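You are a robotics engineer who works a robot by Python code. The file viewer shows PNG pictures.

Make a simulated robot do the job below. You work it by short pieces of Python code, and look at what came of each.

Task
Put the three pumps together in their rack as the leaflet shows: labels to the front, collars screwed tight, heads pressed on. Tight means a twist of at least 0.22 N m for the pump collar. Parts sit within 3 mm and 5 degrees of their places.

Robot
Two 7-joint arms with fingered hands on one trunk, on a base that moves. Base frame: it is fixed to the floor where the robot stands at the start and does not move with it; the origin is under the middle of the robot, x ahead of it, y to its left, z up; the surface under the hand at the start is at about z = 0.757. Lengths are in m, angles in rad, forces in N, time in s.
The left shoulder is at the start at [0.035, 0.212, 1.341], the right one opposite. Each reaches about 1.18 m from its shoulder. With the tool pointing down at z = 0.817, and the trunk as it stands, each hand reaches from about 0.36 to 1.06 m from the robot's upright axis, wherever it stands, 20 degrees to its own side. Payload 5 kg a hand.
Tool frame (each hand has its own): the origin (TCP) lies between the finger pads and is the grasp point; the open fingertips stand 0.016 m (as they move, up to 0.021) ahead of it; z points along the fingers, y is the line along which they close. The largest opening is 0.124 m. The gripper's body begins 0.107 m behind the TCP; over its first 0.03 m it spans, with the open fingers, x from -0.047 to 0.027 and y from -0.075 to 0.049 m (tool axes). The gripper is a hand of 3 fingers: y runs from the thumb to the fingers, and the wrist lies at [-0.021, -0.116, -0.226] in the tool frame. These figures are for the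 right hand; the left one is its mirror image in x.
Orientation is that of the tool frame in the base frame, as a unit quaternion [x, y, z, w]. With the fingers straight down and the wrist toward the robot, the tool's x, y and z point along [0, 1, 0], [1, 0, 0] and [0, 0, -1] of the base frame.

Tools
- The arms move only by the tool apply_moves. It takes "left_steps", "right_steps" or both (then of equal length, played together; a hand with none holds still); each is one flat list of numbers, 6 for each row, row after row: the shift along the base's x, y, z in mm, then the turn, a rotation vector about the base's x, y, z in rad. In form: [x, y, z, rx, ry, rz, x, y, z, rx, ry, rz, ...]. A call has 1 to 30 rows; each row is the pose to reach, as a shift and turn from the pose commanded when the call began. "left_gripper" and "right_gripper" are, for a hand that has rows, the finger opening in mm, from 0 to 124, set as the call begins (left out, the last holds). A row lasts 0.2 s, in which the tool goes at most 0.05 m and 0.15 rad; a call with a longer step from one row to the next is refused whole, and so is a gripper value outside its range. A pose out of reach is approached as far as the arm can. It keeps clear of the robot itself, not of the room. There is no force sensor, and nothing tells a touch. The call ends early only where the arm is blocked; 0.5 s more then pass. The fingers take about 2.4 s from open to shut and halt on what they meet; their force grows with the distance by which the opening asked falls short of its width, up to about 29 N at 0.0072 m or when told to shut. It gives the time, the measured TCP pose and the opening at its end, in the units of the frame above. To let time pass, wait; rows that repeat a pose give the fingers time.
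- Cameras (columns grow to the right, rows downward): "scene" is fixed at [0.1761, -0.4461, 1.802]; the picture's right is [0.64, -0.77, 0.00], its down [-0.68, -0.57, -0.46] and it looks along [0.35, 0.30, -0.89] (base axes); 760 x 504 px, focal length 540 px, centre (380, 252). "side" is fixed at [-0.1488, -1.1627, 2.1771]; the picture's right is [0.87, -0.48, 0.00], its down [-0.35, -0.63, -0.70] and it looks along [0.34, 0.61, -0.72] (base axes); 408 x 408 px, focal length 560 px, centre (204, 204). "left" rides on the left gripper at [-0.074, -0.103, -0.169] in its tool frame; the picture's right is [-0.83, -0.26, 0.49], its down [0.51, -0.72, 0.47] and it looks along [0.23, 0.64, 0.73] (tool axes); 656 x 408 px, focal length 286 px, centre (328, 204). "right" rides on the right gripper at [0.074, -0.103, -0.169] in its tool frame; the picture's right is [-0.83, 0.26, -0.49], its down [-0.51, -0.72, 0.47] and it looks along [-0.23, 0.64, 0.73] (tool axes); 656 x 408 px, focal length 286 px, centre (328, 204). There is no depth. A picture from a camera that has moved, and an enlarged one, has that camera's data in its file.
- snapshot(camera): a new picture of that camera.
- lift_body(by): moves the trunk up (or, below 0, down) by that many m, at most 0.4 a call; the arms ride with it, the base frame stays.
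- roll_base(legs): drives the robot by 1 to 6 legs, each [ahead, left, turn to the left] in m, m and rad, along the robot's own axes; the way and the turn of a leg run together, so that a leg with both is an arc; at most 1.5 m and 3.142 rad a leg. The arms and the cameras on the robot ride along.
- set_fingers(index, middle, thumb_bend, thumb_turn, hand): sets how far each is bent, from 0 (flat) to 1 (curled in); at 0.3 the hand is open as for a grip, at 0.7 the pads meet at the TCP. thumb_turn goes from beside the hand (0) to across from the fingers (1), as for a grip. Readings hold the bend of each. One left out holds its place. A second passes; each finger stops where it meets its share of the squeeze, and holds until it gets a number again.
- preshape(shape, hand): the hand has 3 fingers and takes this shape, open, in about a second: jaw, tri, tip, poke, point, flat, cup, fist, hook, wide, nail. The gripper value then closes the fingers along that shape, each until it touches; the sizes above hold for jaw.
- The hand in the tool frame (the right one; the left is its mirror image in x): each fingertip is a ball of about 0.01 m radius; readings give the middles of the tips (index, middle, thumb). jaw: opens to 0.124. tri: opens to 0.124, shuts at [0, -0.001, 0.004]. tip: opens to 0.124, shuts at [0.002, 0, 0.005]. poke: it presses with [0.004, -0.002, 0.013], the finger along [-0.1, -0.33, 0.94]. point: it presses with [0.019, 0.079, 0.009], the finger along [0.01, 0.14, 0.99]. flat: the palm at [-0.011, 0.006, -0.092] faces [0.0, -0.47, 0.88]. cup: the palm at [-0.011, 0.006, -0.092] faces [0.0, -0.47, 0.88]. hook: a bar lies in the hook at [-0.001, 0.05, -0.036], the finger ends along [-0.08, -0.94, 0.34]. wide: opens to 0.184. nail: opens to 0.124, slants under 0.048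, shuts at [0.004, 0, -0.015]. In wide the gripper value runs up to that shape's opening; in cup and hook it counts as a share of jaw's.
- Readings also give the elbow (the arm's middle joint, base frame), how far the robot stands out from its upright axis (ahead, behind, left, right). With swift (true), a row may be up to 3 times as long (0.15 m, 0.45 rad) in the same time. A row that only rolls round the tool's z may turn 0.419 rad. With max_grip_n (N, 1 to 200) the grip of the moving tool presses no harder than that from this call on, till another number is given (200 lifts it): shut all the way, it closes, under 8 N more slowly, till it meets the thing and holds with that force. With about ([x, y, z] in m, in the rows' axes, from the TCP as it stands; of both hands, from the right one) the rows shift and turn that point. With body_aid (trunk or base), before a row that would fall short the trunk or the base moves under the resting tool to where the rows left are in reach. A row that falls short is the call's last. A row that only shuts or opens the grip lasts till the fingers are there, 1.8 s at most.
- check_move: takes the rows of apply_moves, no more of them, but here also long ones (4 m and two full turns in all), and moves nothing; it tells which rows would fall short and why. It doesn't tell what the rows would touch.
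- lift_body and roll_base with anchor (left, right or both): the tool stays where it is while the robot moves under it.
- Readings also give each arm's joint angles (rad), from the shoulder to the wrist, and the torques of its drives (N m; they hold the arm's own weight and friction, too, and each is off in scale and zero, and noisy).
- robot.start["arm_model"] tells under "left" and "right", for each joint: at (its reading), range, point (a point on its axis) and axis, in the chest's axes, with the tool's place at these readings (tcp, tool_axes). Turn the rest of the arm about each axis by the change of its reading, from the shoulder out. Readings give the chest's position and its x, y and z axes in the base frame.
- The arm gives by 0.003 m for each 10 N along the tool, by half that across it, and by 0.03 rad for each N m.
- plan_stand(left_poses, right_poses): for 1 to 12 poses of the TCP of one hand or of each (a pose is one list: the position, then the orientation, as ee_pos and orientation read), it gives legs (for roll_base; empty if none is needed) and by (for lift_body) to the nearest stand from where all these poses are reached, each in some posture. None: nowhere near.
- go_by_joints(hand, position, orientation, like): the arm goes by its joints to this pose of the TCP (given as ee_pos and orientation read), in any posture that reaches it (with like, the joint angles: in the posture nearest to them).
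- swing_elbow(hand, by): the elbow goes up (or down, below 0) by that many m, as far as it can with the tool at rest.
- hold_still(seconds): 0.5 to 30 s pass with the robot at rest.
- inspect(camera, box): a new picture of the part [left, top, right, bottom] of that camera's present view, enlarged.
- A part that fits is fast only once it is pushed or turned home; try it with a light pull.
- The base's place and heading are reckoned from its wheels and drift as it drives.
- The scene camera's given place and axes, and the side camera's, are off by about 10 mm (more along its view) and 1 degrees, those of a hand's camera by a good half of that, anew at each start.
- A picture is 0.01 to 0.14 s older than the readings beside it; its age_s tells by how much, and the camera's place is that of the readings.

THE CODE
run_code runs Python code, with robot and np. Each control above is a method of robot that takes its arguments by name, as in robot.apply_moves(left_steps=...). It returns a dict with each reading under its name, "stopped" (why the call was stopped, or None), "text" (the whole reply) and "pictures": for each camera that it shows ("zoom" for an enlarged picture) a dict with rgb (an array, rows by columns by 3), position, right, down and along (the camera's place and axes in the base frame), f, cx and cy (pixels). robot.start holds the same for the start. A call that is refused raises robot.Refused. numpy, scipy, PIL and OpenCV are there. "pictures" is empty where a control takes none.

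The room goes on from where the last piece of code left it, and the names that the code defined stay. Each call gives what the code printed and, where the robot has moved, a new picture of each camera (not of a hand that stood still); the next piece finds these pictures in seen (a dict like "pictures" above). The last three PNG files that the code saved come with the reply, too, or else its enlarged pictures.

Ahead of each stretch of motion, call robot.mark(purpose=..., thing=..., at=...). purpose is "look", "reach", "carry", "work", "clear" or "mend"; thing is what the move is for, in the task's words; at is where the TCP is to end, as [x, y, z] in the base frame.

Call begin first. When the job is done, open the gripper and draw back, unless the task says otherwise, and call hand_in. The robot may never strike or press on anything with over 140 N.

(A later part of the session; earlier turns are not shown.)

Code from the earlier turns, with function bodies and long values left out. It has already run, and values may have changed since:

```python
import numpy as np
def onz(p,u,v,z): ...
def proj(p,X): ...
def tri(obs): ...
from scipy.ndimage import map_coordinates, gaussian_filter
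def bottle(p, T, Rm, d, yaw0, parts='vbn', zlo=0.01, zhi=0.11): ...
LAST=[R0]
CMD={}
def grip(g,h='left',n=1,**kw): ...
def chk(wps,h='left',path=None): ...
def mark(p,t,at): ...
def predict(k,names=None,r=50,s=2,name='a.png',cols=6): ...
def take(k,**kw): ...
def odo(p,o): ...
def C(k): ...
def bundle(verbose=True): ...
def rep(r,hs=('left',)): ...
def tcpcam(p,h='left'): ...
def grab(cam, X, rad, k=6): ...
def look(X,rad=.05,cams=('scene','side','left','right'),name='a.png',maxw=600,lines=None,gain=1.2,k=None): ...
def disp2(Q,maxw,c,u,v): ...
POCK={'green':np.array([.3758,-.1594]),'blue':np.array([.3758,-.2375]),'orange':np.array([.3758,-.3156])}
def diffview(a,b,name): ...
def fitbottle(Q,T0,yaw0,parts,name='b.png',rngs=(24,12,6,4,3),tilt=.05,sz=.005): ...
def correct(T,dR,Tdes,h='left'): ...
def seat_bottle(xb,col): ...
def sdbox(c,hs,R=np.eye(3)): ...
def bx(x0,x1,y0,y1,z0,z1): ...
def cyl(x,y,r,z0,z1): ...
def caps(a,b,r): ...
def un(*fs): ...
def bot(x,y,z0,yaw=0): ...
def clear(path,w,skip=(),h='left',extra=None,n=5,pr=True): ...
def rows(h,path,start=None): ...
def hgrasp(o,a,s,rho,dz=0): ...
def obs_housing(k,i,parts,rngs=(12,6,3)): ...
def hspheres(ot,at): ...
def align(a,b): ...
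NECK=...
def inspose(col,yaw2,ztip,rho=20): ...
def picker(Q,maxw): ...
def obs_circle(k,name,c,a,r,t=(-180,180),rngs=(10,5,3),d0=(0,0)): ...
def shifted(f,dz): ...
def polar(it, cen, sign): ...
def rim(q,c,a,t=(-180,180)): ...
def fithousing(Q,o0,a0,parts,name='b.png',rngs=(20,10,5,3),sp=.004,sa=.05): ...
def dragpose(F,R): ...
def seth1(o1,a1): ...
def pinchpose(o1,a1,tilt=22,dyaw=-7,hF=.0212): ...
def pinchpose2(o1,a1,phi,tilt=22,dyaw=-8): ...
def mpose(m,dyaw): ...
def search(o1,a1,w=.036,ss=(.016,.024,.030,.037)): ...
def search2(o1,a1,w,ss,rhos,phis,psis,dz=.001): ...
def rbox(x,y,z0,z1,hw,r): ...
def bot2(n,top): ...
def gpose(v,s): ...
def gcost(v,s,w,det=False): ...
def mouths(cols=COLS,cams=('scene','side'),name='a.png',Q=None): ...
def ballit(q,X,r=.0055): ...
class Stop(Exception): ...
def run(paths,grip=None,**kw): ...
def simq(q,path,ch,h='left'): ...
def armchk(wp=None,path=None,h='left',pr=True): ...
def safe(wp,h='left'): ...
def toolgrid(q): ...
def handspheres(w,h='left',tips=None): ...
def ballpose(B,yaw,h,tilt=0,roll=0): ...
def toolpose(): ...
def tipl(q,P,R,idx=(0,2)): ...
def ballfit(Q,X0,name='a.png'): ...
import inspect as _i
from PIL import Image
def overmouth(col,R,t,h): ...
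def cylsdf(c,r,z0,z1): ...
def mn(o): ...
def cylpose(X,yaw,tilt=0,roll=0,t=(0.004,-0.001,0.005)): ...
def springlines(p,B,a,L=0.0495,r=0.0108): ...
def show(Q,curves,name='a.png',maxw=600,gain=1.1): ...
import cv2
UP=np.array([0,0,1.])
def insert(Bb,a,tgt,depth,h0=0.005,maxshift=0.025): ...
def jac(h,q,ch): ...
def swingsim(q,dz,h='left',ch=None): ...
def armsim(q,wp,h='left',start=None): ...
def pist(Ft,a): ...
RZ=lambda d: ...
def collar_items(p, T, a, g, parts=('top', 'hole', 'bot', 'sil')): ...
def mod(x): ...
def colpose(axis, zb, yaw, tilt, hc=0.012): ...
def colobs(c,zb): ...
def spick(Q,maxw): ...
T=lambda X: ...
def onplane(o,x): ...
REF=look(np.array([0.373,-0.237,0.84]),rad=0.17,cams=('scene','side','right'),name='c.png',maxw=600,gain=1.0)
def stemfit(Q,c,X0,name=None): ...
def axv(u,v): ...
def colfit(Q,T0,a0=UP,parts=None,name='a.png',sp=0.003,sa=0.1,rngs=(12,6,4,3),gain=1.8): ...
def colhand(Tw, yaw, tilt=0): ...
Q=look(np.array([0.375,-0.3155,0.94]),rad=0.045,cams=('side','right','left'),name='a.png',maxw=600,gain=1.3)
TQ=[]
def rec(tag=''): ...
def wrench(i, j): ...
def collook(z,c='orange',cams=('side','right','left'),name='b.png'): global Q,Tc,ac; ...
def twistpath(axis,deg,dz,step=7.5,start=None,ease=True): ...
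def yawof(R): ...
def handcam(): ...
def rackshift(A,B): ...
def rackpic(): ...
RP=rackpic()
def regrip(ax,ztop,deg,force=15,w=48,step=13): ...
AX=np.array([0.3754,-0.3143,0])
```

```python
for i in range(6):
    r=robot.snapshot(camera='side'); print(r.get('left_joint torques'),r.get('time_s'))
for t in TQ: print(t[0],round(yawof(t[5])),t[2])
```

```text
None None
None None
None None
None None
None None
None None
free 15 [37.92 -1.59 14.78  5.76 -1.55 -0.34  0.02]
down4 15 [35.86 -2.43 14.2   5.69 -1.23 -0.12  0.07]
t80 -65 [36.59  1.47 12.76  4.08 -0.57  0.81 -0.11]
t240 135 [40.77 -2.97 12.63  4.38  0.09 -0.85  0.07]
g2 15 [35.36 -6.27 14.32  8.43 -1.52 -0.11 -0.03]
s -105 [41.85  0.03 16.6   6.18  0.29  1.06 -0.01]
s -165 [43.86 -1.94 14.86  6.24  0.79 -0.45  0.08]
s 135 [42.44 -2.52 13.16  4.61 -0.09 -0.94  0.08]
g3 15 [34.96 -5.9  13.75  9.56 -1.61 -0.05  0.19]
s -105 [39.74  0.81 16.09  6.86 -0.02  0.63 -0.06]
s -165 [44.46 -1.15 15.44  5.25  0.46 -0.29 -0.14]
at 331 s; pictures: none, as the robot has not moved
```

```python
def ribs(p,Tc,ac=UP,span=40,hs=(0.0135,0.016,0.019,0.022,0.025),ref=None,off=0):
    # brightness along the knurl against the angle (deg, world frame or frame ref)
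    g=cv2.cvtColor(p['rgb'],cv2.COLOR_RGB2GRAY).astype(float)
    d=np.array(p['position'])-Tc; th0=np.degrees(np.arctan2(d[1],d[0]))+off
    th=np.arange(th0-span,th0+span,0.5); v=0
    for h in hs:
        X=Tc-UP*h+0.021*np.c_[np.cos(np.radians(th)),np.sin(np.radians(th)),0*th]
        uv=np.array([proj(p,x)[:2] for x in X])
        v=v+map_coordinates(g,[uv[:,1]-0.5,uv[:,0]-0.5],order=1)
    v=v-gaussian_filter(v,12); w=np.hanning(len(v))
    sp={n:np.sum(v*w*np.exp(-1j*n*np.radians(th)))/w.sum()/len(hs) for n in (30,32,36,40,45)}
    return th,v,sp
def ribphase(p,Tc,n=36,**k):
    s=ribs(p,Tc,**k)[2][n]; return round(float(-np.degrees(np.angle(s))/n%(360/n)),1),round(float(abs(s)),2)
Tq=np.array([0.3765,-0.3132,0.9405])
print({n:round(abs(s),2) for n,s in ribs(Q['right'],Tq)[2].items()},{n:round(abs(s),2) for n,s in ribs(Q['side'],Tq,off=25,span=30)[2].items()})
print('before',ribphase(Q['right'],Tq),ribphase(Q['side'],Tq,off=25,span=30))
Qb=Q; H0=handcam()
run({'left':twistpath(AX,-25,-0.0001,step=5)}); rec('s')
print(LAST[0]['left_joint torques'],LAST[0]['left_fingertips'],rackshift(RP,rackpic()))
collook(0.9405,cams=('scene','side','right'))
print('after',ribphase(Q['right'],Tq),ribphase(Q['side'],Tq,off=25,span=30))
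H1=handcam()
Image.fromarray(np.clip(np.hstack([H0,H1])*2.2,0,255).astype(np.uint8)).save('b.png')
```

```text
{30: np.float64(0.78), 32: np.float64(0.97), 36: np.float64(0.81), 40: np.float64(0.27), 45: np.float64(0.27)} {30: np.float64(0.39), 32: np.float64(0.18), 36: np.float64(0.37), 40: np.float64(0.6), 45: np.float64(0.45)}
before (8.0, 0.81) (0.8, 0.37)
left t=332.3 stopped None pos [ 0.3758 -0.3115  0.9273] err mm [ 0.7 -0.3 -0.6] rot err [-0.0073  0.0003  0.0031] w 0.0313 q [ 1.6   0.04 -1.66  1.32  1.95 -1.69 -2.01]
   elbow [0.3432, 0.06, 1.2297] out [0.726, 0.26, 0.284, 0.7]
[43.25, -1.18, 14.33, 4.88, 0.5, -0.76, 0.04] [[-0.0084, 0.0229, 0.0049], [0.0157, 0.0228, 0.0053], [-0.0001, -0.0296, 0.004]] [array([-0. , -0.1]), array([ 0., -0.])]
 fit: n=201/268 med=0.82px inl=0.75
collar top [ 0.377  -0.3125  0.9396] axis [-0.0033  0.0148  0.9999] in tool [ 0.0011 -0.0022 -0.012 ] tcp err [-0.0001  0.     -0.0003]
after (4.4, 0.41) (4.4, 0.62)
at 332 s; pictures: scene, left, side, a.png, b.png
```

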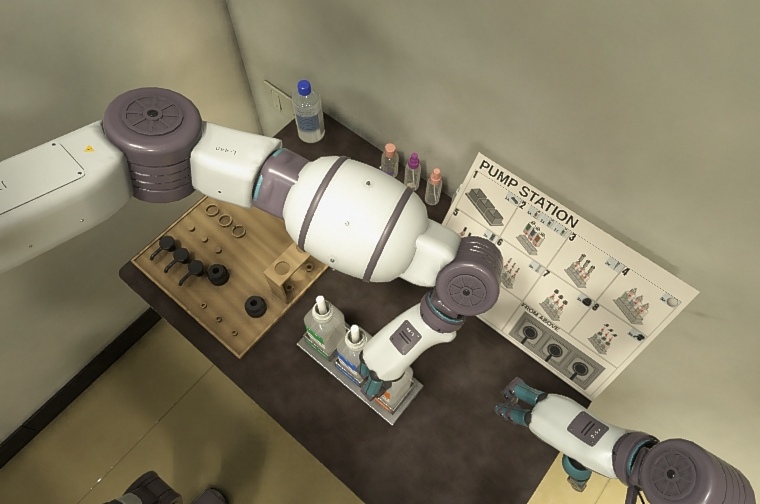

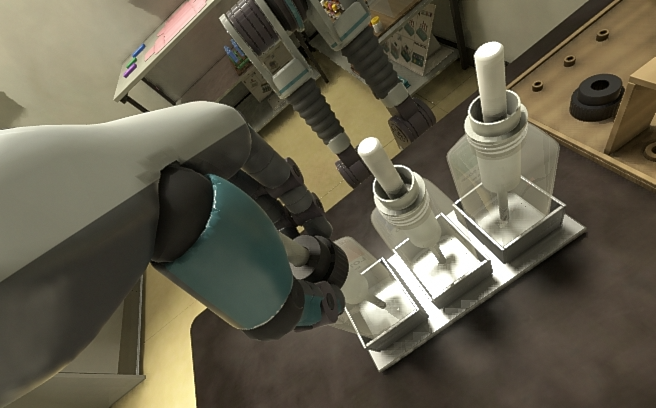

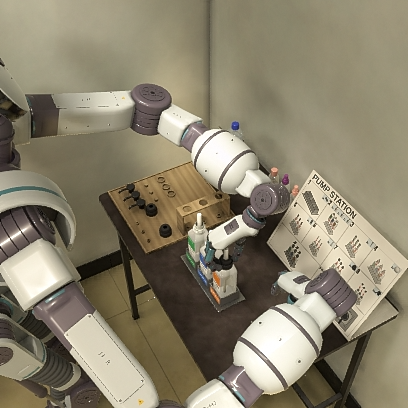

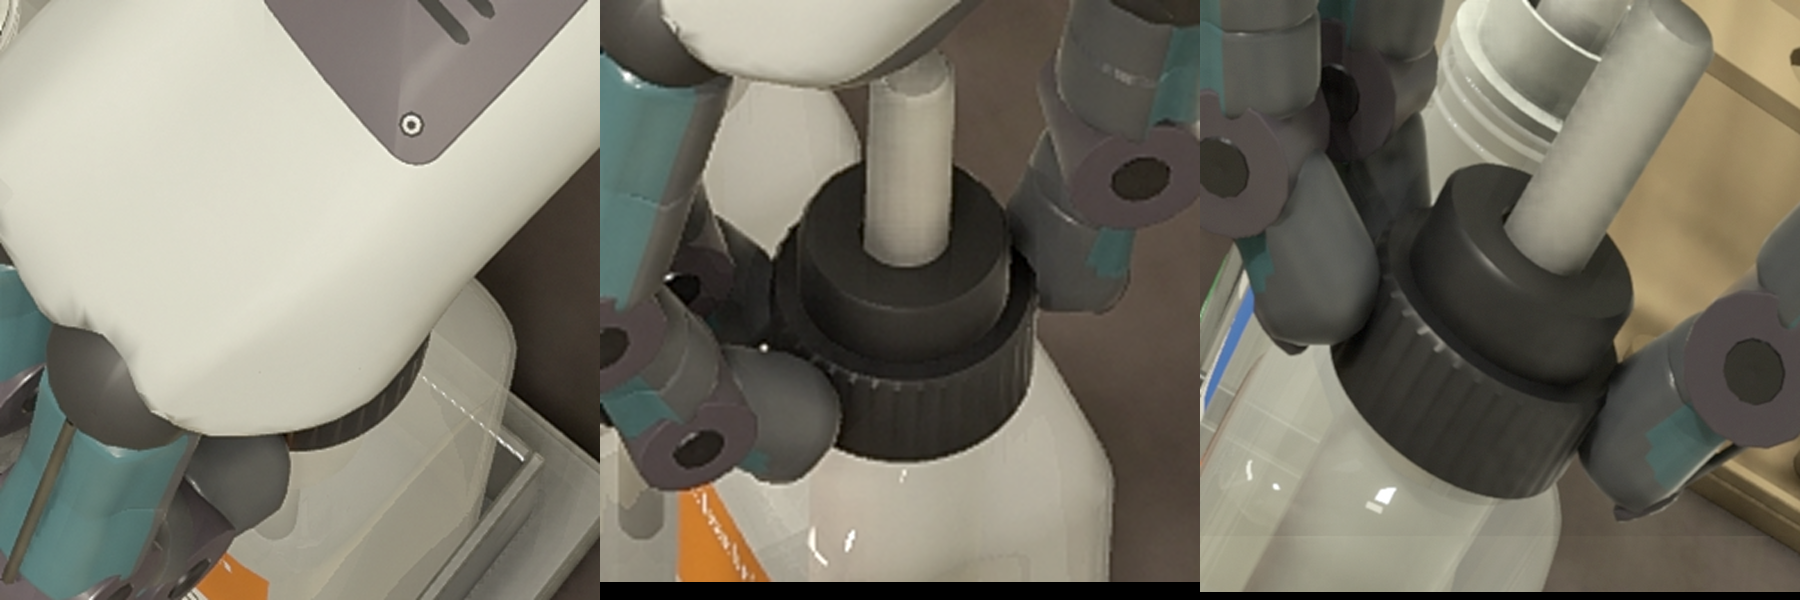

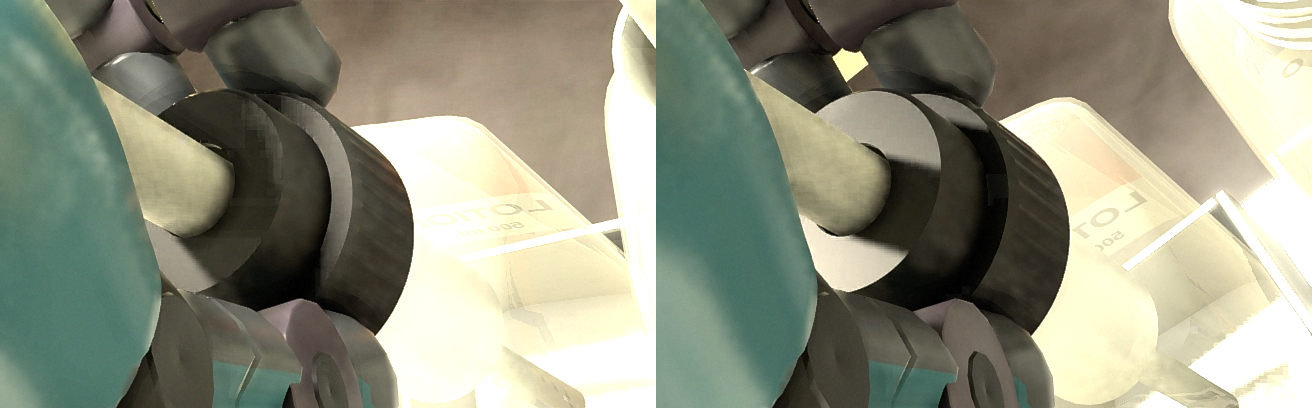

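```python
run({'left':twistpath(AX,-40,-0.0003,step=6)}); rec('s')
print(LAST[0]['left_joint torques'],LAST[0]['left_fingertips'],rackshift(RP,rackpic()))
collook(0.9395,cams=('scene','side','right'))
```

```text
left t=334.3 stopped None pos [ 0.3773 -0.3129  0.9274] err mm [ 0.1 -1.1 -0.2] rot err [-0.0031  0.0041  0.0022] w 0.0313 q [ 1.63 -0.08 -1.72  1.31  1.75 -1.93 -2.56]
   elbow [0.339, 0.0113, 1.2359] out [0.691, 0.26, 0.282, 0.7]
[42.65, -2.53, 11.92, 4.05, -0.39, -0.5, -0.07] [[-0.0084, 0.0229, 0.0049], [0.0161, 0.0228, 0.0053], [-0.0013, -0.0295, 0.0039]] [array([-0. , -0.1]), array([ 0., -0.])]
 fit: n=206/268 med=1.30px inl=0.58
collar top [ 0.3761 -0.3168  0.9403] axis [-0.0214 -0.1096  0.9937] in tool [ 0.0033 -0.0033 -0.0132] tcp err [-0.0008 -0.0005 -0.0005]
at 334 s; pictures: scene, left, side, a.png, b.png
```

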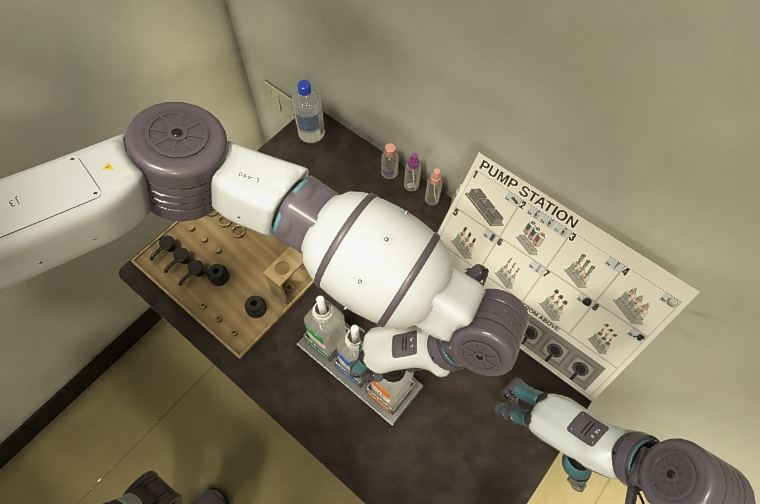

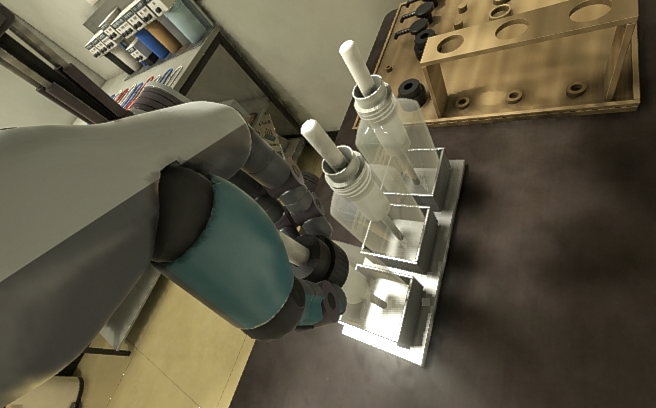

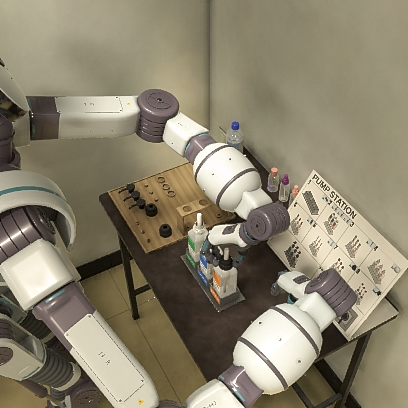

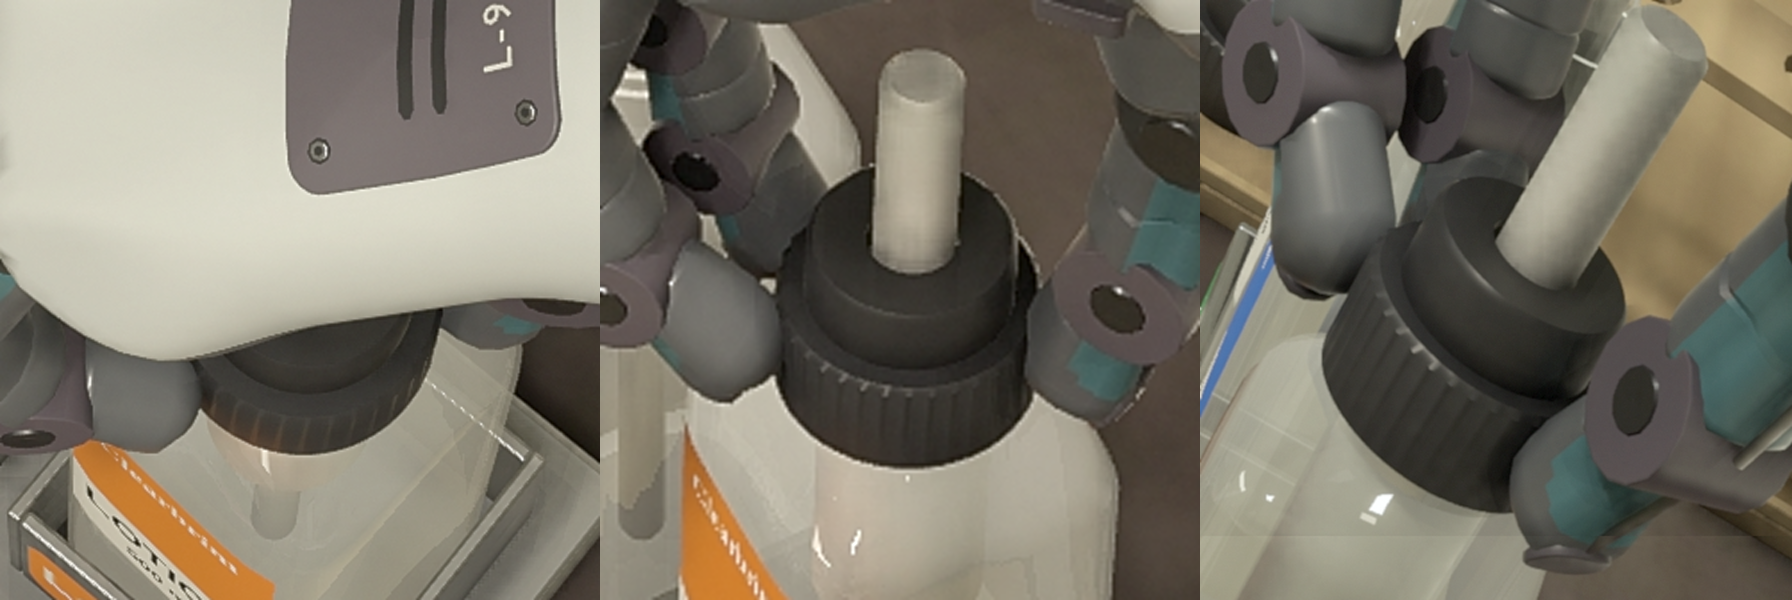

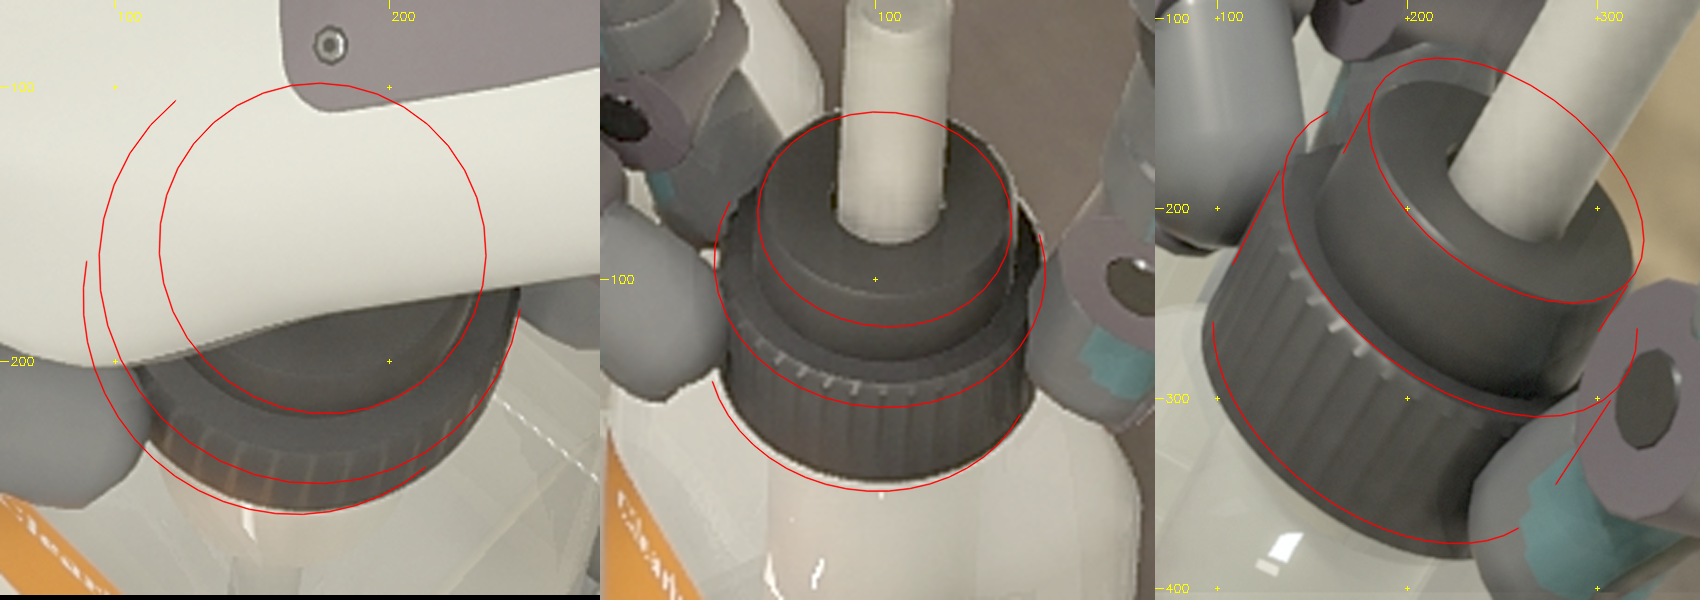

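```python
Tc,ac=colfit(Q,np.array([0.3775,-0.3145,0.939]),parts={'scene':('bot',),'side':('top','bot','sh'),'right':('top','bot','sh','sil')},name='b.png',rngs=(10,6,4,3),sa=0.02); print(Tc,ac)
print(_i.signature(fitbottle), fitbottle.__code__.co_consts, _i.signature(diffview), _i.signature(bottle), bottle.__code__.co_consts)
N=look(np.array([0.373,-0.237,0.84]),rad=0.17,cams=('scene','side','right'),name='c.png',maxw=600,gain=1.0)
def crop(p,X,rad,size=600):
    u,v=proj(p,X)[:2]; d=np.linalg.norm(np.array(p['position'])-X); r=int(rad/d*p['f'])
    im=cv2.getRectSubPix(p['rgb'],(2*r,2*r),(float(u),float(v))); return cv2.resize(im,(size,size),interpolation=cv2.INTER_CUBIC)
X=np.array([0.375,-0.315,0.84])
rowsI=[np.hstack([crop(S[c],X,0.07) for c in ('scene','side','right')]) for S in (REF,N)]
Image.fromarray(np.vstack(rowsI)).save('c.png')
```

```text
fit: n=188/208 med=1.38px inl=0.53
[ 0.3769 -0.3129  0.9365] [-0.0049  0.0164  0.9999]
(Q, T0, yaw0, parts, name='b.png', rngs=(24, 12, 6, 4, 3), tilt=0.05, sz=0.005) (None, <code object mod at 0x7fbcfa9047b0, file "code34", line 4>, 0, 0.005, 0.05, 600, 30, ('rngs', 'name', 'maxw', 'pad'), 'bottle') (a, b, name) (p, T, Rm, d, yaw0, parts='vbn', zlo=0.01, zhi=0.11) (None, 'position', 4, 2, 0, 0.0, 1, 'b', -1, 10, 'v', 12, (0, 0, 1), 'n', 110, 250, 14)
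at 334 s; pictures: b.png, c.png
```

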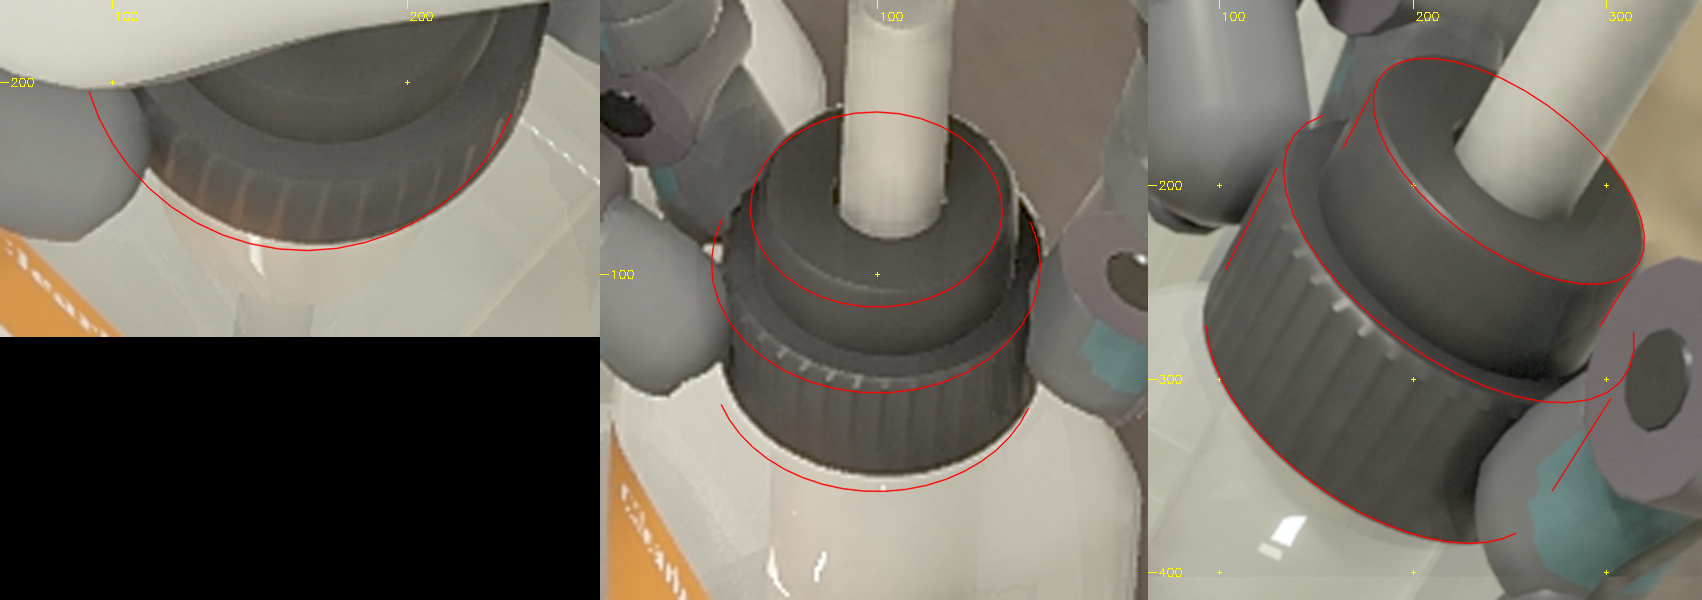

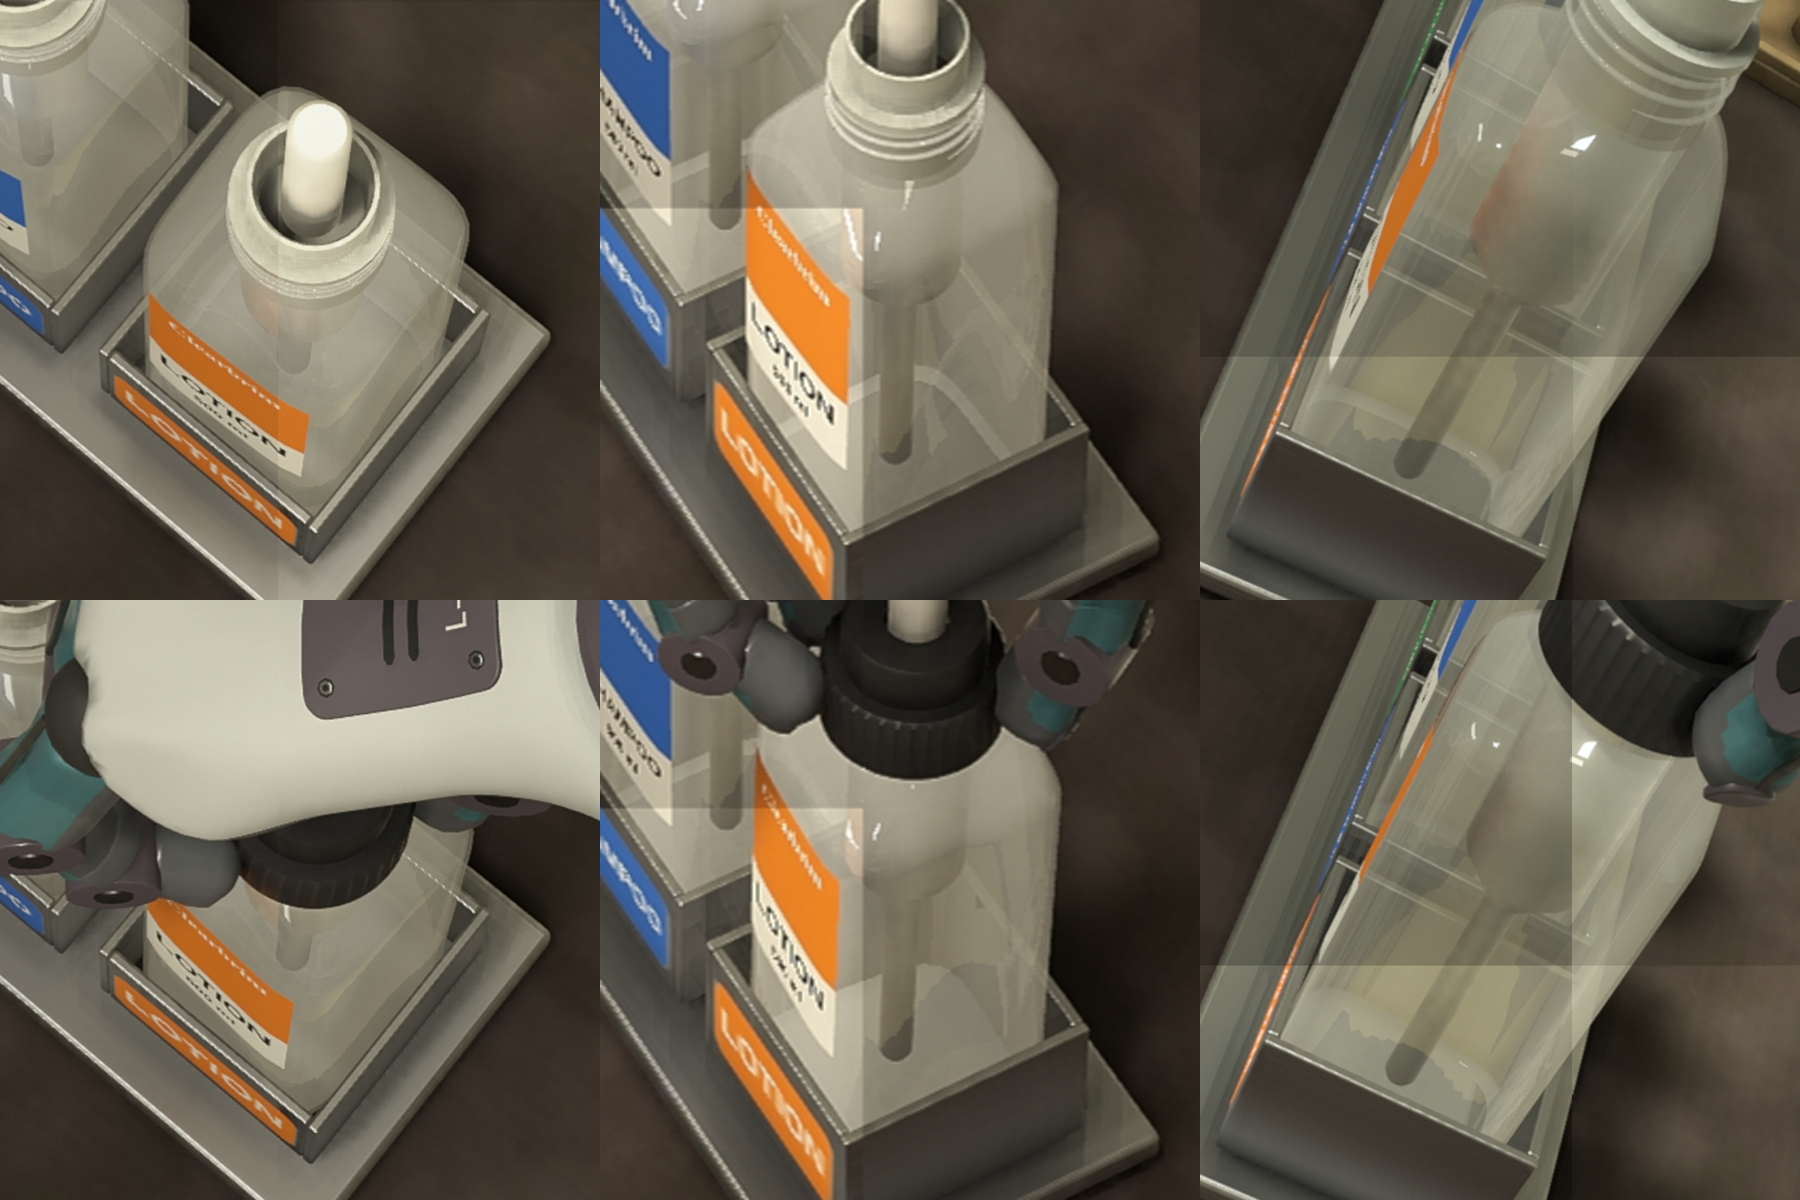

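```python
r=LAST[0]; print(r['right_ee_pos'],r['right_orientation'],r['right_joint angles'],r['right_joint torques'],r['chest position'],r['chest axes'],r['right_elbow'],r['robot x, y, heading'])
print(CMD['right'][0], REF['right']['position'],N['right']['position'],REF['right']['along'],N['right']['along'])
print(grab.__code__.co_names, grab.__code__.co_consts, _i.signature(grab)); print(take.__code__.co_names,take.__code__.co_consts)
def colmask(rgb,c):
    h=cv2.cvtColor(rgb,cv2.COLOR_RGB2HSV).astype(int); H,S,V=h[...,0],h[...,1],h[...,2]
    return {'orange':(H>5)&(H<19)&(S>150)&(V>120),'blue':(H>100)&(H<118)&(S>110)&(V>60),'green':(H>55)&(H<80)&(S>90)&(V>60)}[c]
Ql=look(np.array([0.347,-0.315,0.85]),rad=0.05,cams=('scene','side'),name='a.png',maxw=800,gain=1.0)
```

```text
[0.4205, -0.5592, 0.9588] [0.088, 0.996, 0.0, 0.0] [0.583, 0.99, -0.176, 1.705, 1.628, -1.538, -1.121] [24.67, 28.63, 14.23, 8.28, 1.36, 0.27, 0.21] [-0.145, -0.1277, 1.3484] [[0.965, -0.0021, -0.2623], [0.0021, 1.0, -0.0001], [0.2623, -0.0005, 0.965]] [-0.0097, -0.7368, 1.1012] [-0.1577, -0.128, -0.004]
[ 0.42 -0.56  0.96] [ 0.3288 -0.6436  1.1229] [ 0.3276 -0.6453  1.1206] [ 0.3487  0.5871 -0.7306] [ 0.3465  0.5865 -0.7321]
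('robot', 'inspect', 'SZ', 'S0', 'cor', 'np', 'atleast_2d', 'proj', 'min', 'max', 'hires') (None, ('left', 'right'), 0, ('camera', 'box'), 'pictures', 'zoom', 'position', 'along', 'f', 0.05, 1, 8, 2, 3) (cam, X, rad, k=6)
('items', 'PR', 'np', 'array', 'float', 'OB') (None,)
at 334 s; pictures: a.png
```

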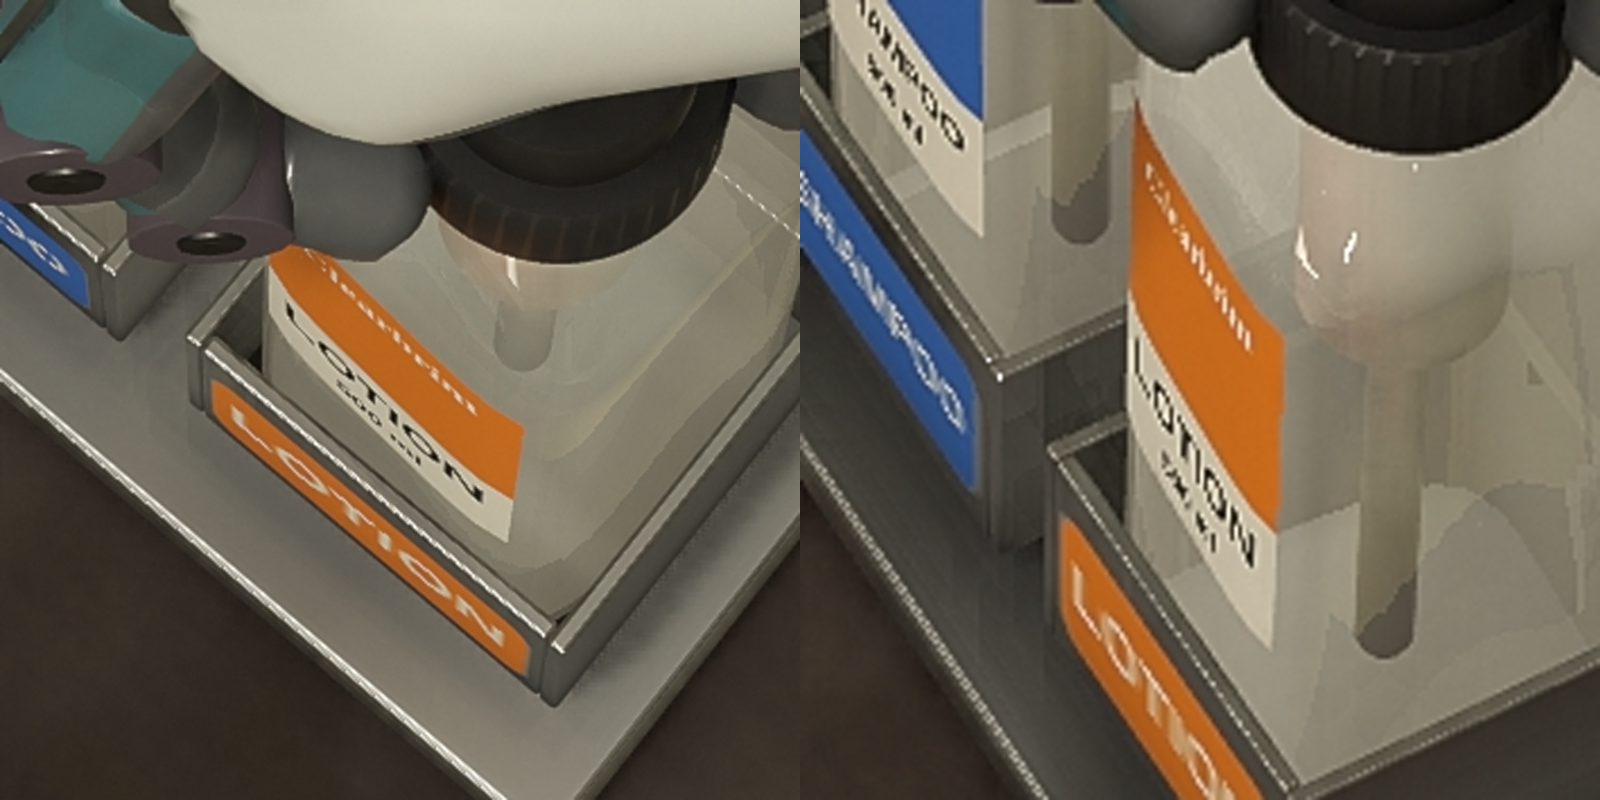

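```python
def withpose(p,ref):
    q=dict(p)
    for k in ('position','right','down','along'): q[k]=ref[k]
    return q
X=np.array([0.34,-0.35,0.806])
a_=crop(REF['right'],X,0.03,400); b_=crop(withpose(N['right'],REF['right']),X,0.03,400); c_=crop(N['right'],X,0.03,400)
g=lambda x:cv2.cvtColor(x,cv2.COLOR_RGB2GRAY).astype(np.float32)
w=cv2.createHanningWindow((400,400),cv2.CV_32F)
print('mm shift with old pose',np.array(cv2.phaseCorrelate(g(a_),g(b_),w)[0])*60/400,'with new pose',np.array(cv2.phaseCorrelate(g(a_),g(c_),w)[0])*60/400)
# label corners: triangulate the coloured band's corners in the fixed cameras
pk=picker(Ql,800)
c_now=[tri([pk('scene',523,428),pk('side',1284,335)]),tri([pk('scene',514,499),pk('side',1277,534)]),tri([pk('scene',272,283),pk('side',1129,290)])]
print(c_now)
Qo={k:REF[k] for k in ('scene','side')}
Xc=np.array([0.347,-0.315,0.85])
Image.fromarray(np.hstack([crop(Qo[k],Xc,0.05,800) for k in Qo])).save('b.png')
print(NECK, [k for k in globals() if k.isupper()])
```

```text
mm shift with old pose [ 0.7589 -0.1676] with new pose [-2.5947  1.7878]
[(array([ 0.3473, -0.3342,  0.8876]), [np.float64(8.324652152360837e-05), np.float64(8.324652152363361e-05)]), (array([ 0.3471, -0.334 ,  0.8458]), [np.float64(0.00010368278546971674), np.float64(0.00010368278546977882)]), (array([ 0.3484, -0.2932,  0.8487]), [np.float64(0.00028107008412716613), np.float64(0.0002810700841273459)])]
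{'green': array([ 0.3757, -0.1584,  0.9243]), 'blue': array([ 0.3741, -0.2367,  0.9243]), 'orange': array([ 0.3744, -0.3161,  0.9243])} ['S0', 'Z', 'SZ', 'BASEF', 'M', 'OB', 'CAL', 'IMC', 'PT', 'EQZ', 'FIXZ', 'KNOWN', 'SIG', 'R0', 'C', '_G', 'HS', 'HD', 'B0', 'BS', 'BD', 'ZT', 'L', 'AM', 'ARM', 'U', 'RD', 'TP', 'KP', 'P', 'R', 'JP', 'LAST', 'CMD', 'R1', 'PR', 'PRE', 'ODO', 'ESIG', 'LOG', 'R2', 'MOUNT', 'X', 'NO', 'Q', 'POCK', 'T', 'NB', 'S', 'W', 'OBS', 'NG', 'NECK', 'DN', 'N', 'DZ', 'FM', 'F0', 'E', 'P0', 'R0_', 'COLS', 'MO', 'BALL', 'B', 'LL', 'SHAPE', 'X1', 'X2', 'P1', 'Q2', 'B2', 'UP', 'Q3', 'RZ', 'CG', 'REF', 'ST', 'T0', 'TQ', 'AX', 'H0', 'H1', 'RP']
at 334 s; pictures: b.png
```

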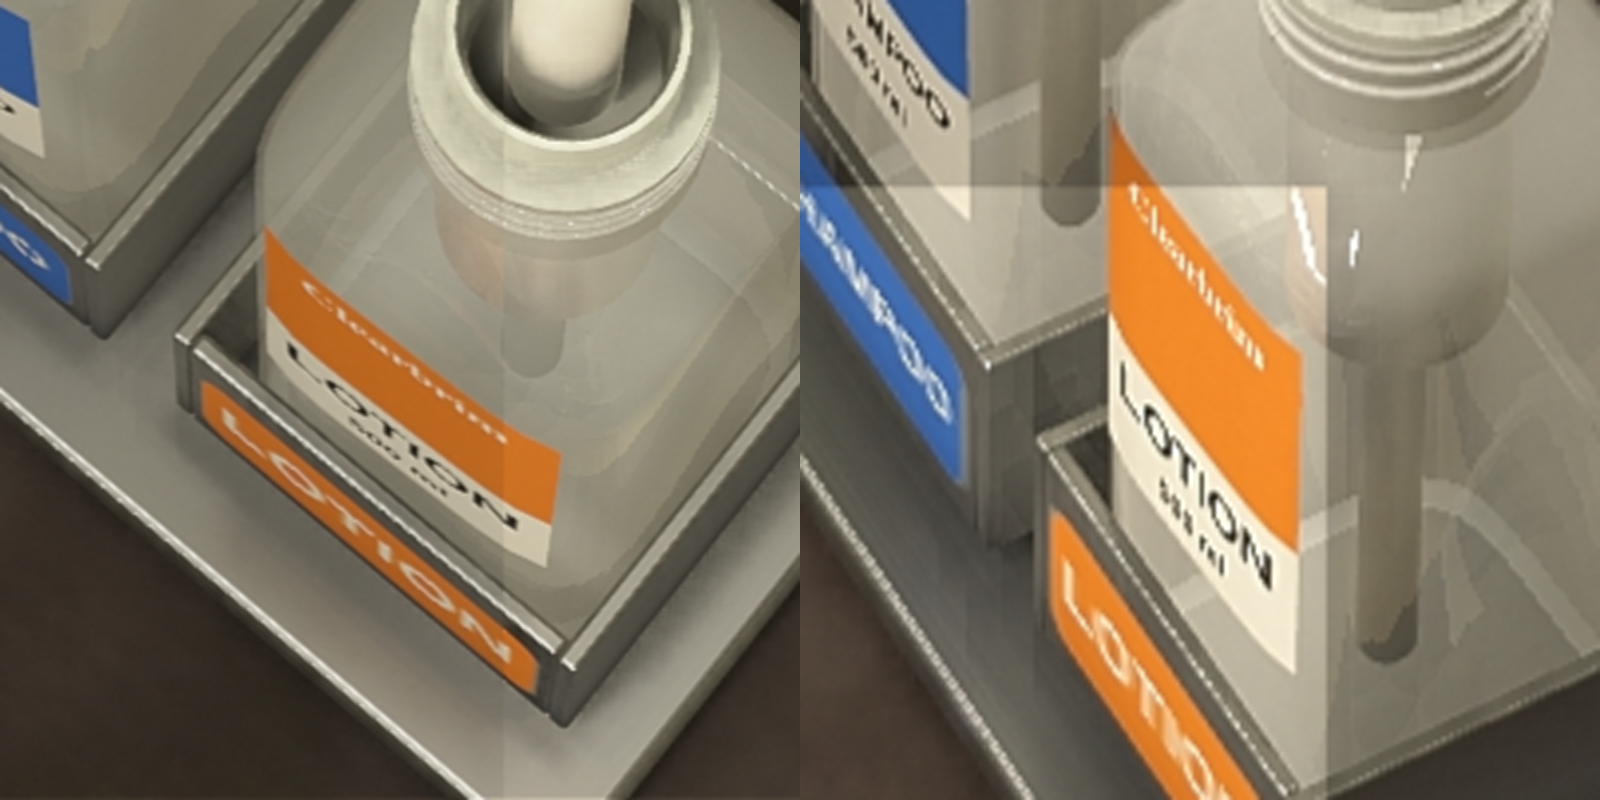

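```python
_grab0=globals().get('_grab0',grab)
RFIX=[{k:REF['right'][k] for k in ('position','right','down','along')}]
def grab(cam,X,rad,k=6):
    p=_grab0(cam,X,rad,k)
    return withpose(p,RFIX[0]) if cam=='right' and RFIX[0] is not None else p
def croppick(p,X,rad,size,u,v):
    u0,v0=proj(p,X)[:2]; d=np.linalg.norm(np.array(p['position'])-X); r=int(rad/d*p['f'])
    return (p,u0+(u-size/2)*2*r/size+0.5,v0+(v-size/2)*2*r/size+0.5)
cp=lambda c,u,v:croppick(Qo[c],Xc,0.05,800,u-(800 if c=='side' else 0),v)
old=[tri([cp('scene',560,453),cp('side',1300,351)]),tri([cp('scene',552,523),cp('side',1297,551)]),tri([cp('scene',268,308),cp('side',1111,315)]),tri([cp('scene',266,229),cp('side',1113,111)])]
print(old)
for tag,Lp,Rp in [('old',cp('scene',268,308),cp('scene',552,523)),('new',pk('scene',272,283),pk('scene',514,499))]:
    a_,b_=onz(*Lp,0.8462),onz(*Rp,0.8462); d=a_-b_; print(tag,a_,b_,np.linalg.norm(d),np.degrees(np.arctan2(-d[0],d[1])))
for tag,Lp,Rp in [('old',cp('side',1113,111),cp('side',1300,351)),('new',pk('side',1137,98),pk('side',1284,335))]:
    a_,b_=onz(*Lp,0.8877),onz(*Rp,0.8877); d=a_-b_; print(tag,a_,b_,np.linalg.norm(d),np.degrees(np.arctan2(-d[0],d[1])))
print(POCK)
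```

```text
[(array([ 0.3477, -0.3381,  0.8861]), [np.float64(8.810040857653453e-05), np.float64(8.810040857660456e-05)]), (array([ 0.348 , -0.3379,  0.8453]), [np.float64(0.000191813891615508), np.float64(0.0001918138916154538)]), (array([ 0.3463, -0.2949,  0.844 ]), [np.float64(8.680550265448368e-05), np.float64(8.680550265448994e-05)]), (array([ 0.3461, -0.2952,  0.8854]), [np.float64(7.95430861548423e-05), np.float64(7.954308615486132e-05)])]
old [ 0.346  -0.2953  0.8462] [ 0.348  -0.3381  0.8462] 0.04284957134124816 2.7083910246979097
new [ 0.3485 -0.2927  0.8462] [ 0.3471 -0.3341  0.8462] 0.041420795219929224 -1.9347297423879186
old [ 0.3453 -0.2968  0.8877] [ 0.347  -0.339   0.8877] 0.04232594220013992 2.187127518295176
new [ 0.3499 -0.293   0.8877] [ 0.3474 -0.3343  0.8877] 0.04133049118783268 -3.4581025358543047
{'green': array([ 0.3758, -0.1594]), 'blue': array([ 0.3758, -0.2375]), 'orange': array([ 0.3758, -0.3156])}
at 334 s; pictures: none, as the robot has not moved
```

```python
Q['right']=withpose(Q['right'],RFIX[0])
Tc,ac=colfit(Q,np.array([0.3772,-0.3140,0.9395]),parts={'scene':('bot',),'side':('top','bot','sh'),'right':('top','bot','sh','sil')},name='b.png',rngs=(8,5,3),sa=0.02); print(Tc,ac)
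AX=np.array([0.3760,-0.3142,0])
regrip(AX,0.9400,85,force=20,step=12); rec('g4')
print(LAST[0]['left_joint torques'],LAST[0]['left_fingertips'])
collook(0.9395,cams=('side','right'))
Tq=np.r_[Tc[:2],0.9395]
def ribstrip(Qs,Tq):
    out=[]
    for c in ('right','side'):
        p=Qs[c]; g=p['rgb'].astype(float); d=np.array(p['position'])-Tq; th0=np.degrees(np.arctan2(d[1],d[0]))
        th=np.radians(np.arange(th0-60,th0+60,0.15)); hs=np.arange(0.009,0.032,0.0002)
        TH,HH=np.meshgrid(th,hs); X=np.stack([Tq[0]+0.0208*np.cos(TH),Tq[1]+0.0208*np.sin(TH),Tq[2]-HH],-1).reshape(-1,3)
        D=X-np.array(p['position']); z=D@np.array(p['along']); u=p['cx']+p['f']*(D@np.array(p['right']))/z; v=p['cy']+p['f']*(D@np.array(p['down']))/z
        im=np.stack([map_coordinates(g[...,k],[v-0.5,u-0.5],order=1) for k in range(3)],-1).reshape(TH.shape+(3,))
        out.append(np.clip(im*2.8,0,255).astype(np.uint8))
    w=min(o.shape[1] for o in out)
    return np.hstack([o[:,:w] for o in out])
STR=[ribstrip(Q,Tq)]
Image.fromarray(np.vstack(STR)).save('c.png')
```

```text
fit: n=188/208 med=0.65px inl=0.77
[ 0.3779 -0.3143  0.941 ] [0.0098 0.0137 0.9999]
left t=335.8 stopped None pos [ 0.378  -0.3107  0.9272] err mm [ 0.8  1.1 -0.4] rot err [-0.0031  0.0041  0.0022] w 0.0466 q [ 1.63 -0.08 -1.72  1.31  1.75 -1.93 -2.56]
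   elbow [0.339, 0.0113, 1.2359] out [0.692, 0.26, 0.282, 0.7]
left t=338.1 stopped None pos [ 0.3756 -0.3127  0.9266] err mm [ 2.  -0.5 -0.6] rot err [ 0.0001 -0.0045 -0.0006] w 0.0469 q [ 1.53  0.22 -1.57  1.51  1.9  -1.3  -1.35]
   elbow [0.3304, 0.1511, 1.2024] out [0.718, 0.26, 0.353, 0.7]
left t=339.2 stopped None pos [ 0.3755 -0.3129  0.9264] err mm [ 1.9 -0.7 -0.8] rot err [-0.0026 -0.0054 -0.005 ] w 0.0332 q [ 1.53  0.22 -1.57  1.51  1.9  -1.3  -1.35]
   elbow [0.3281, 0.152, 1.2009] out [0.718, 0.26, 0.353, 0.7]
[43.37, -2.02, 15.24, 6.5, 0.94, 0.4, 0.07] [[-0.0083, 0.026, 0.0051], [0.0159, 0.0258, 0.005], [0.0004, -0.0281, 0.0045]]
 fit: n=170/188 med=0.88px inl=0.66
collar top [ 0.376  -0.314   0.9401] axis [-0.0217  0.0106  0.9997] in tool [ 0.0029 -0.0008 -0.0129] tcp err [ 0.0002  0.     -0.    ]
at 339 s; pictures: scene, left, side, a.png, b.png, c.png
```

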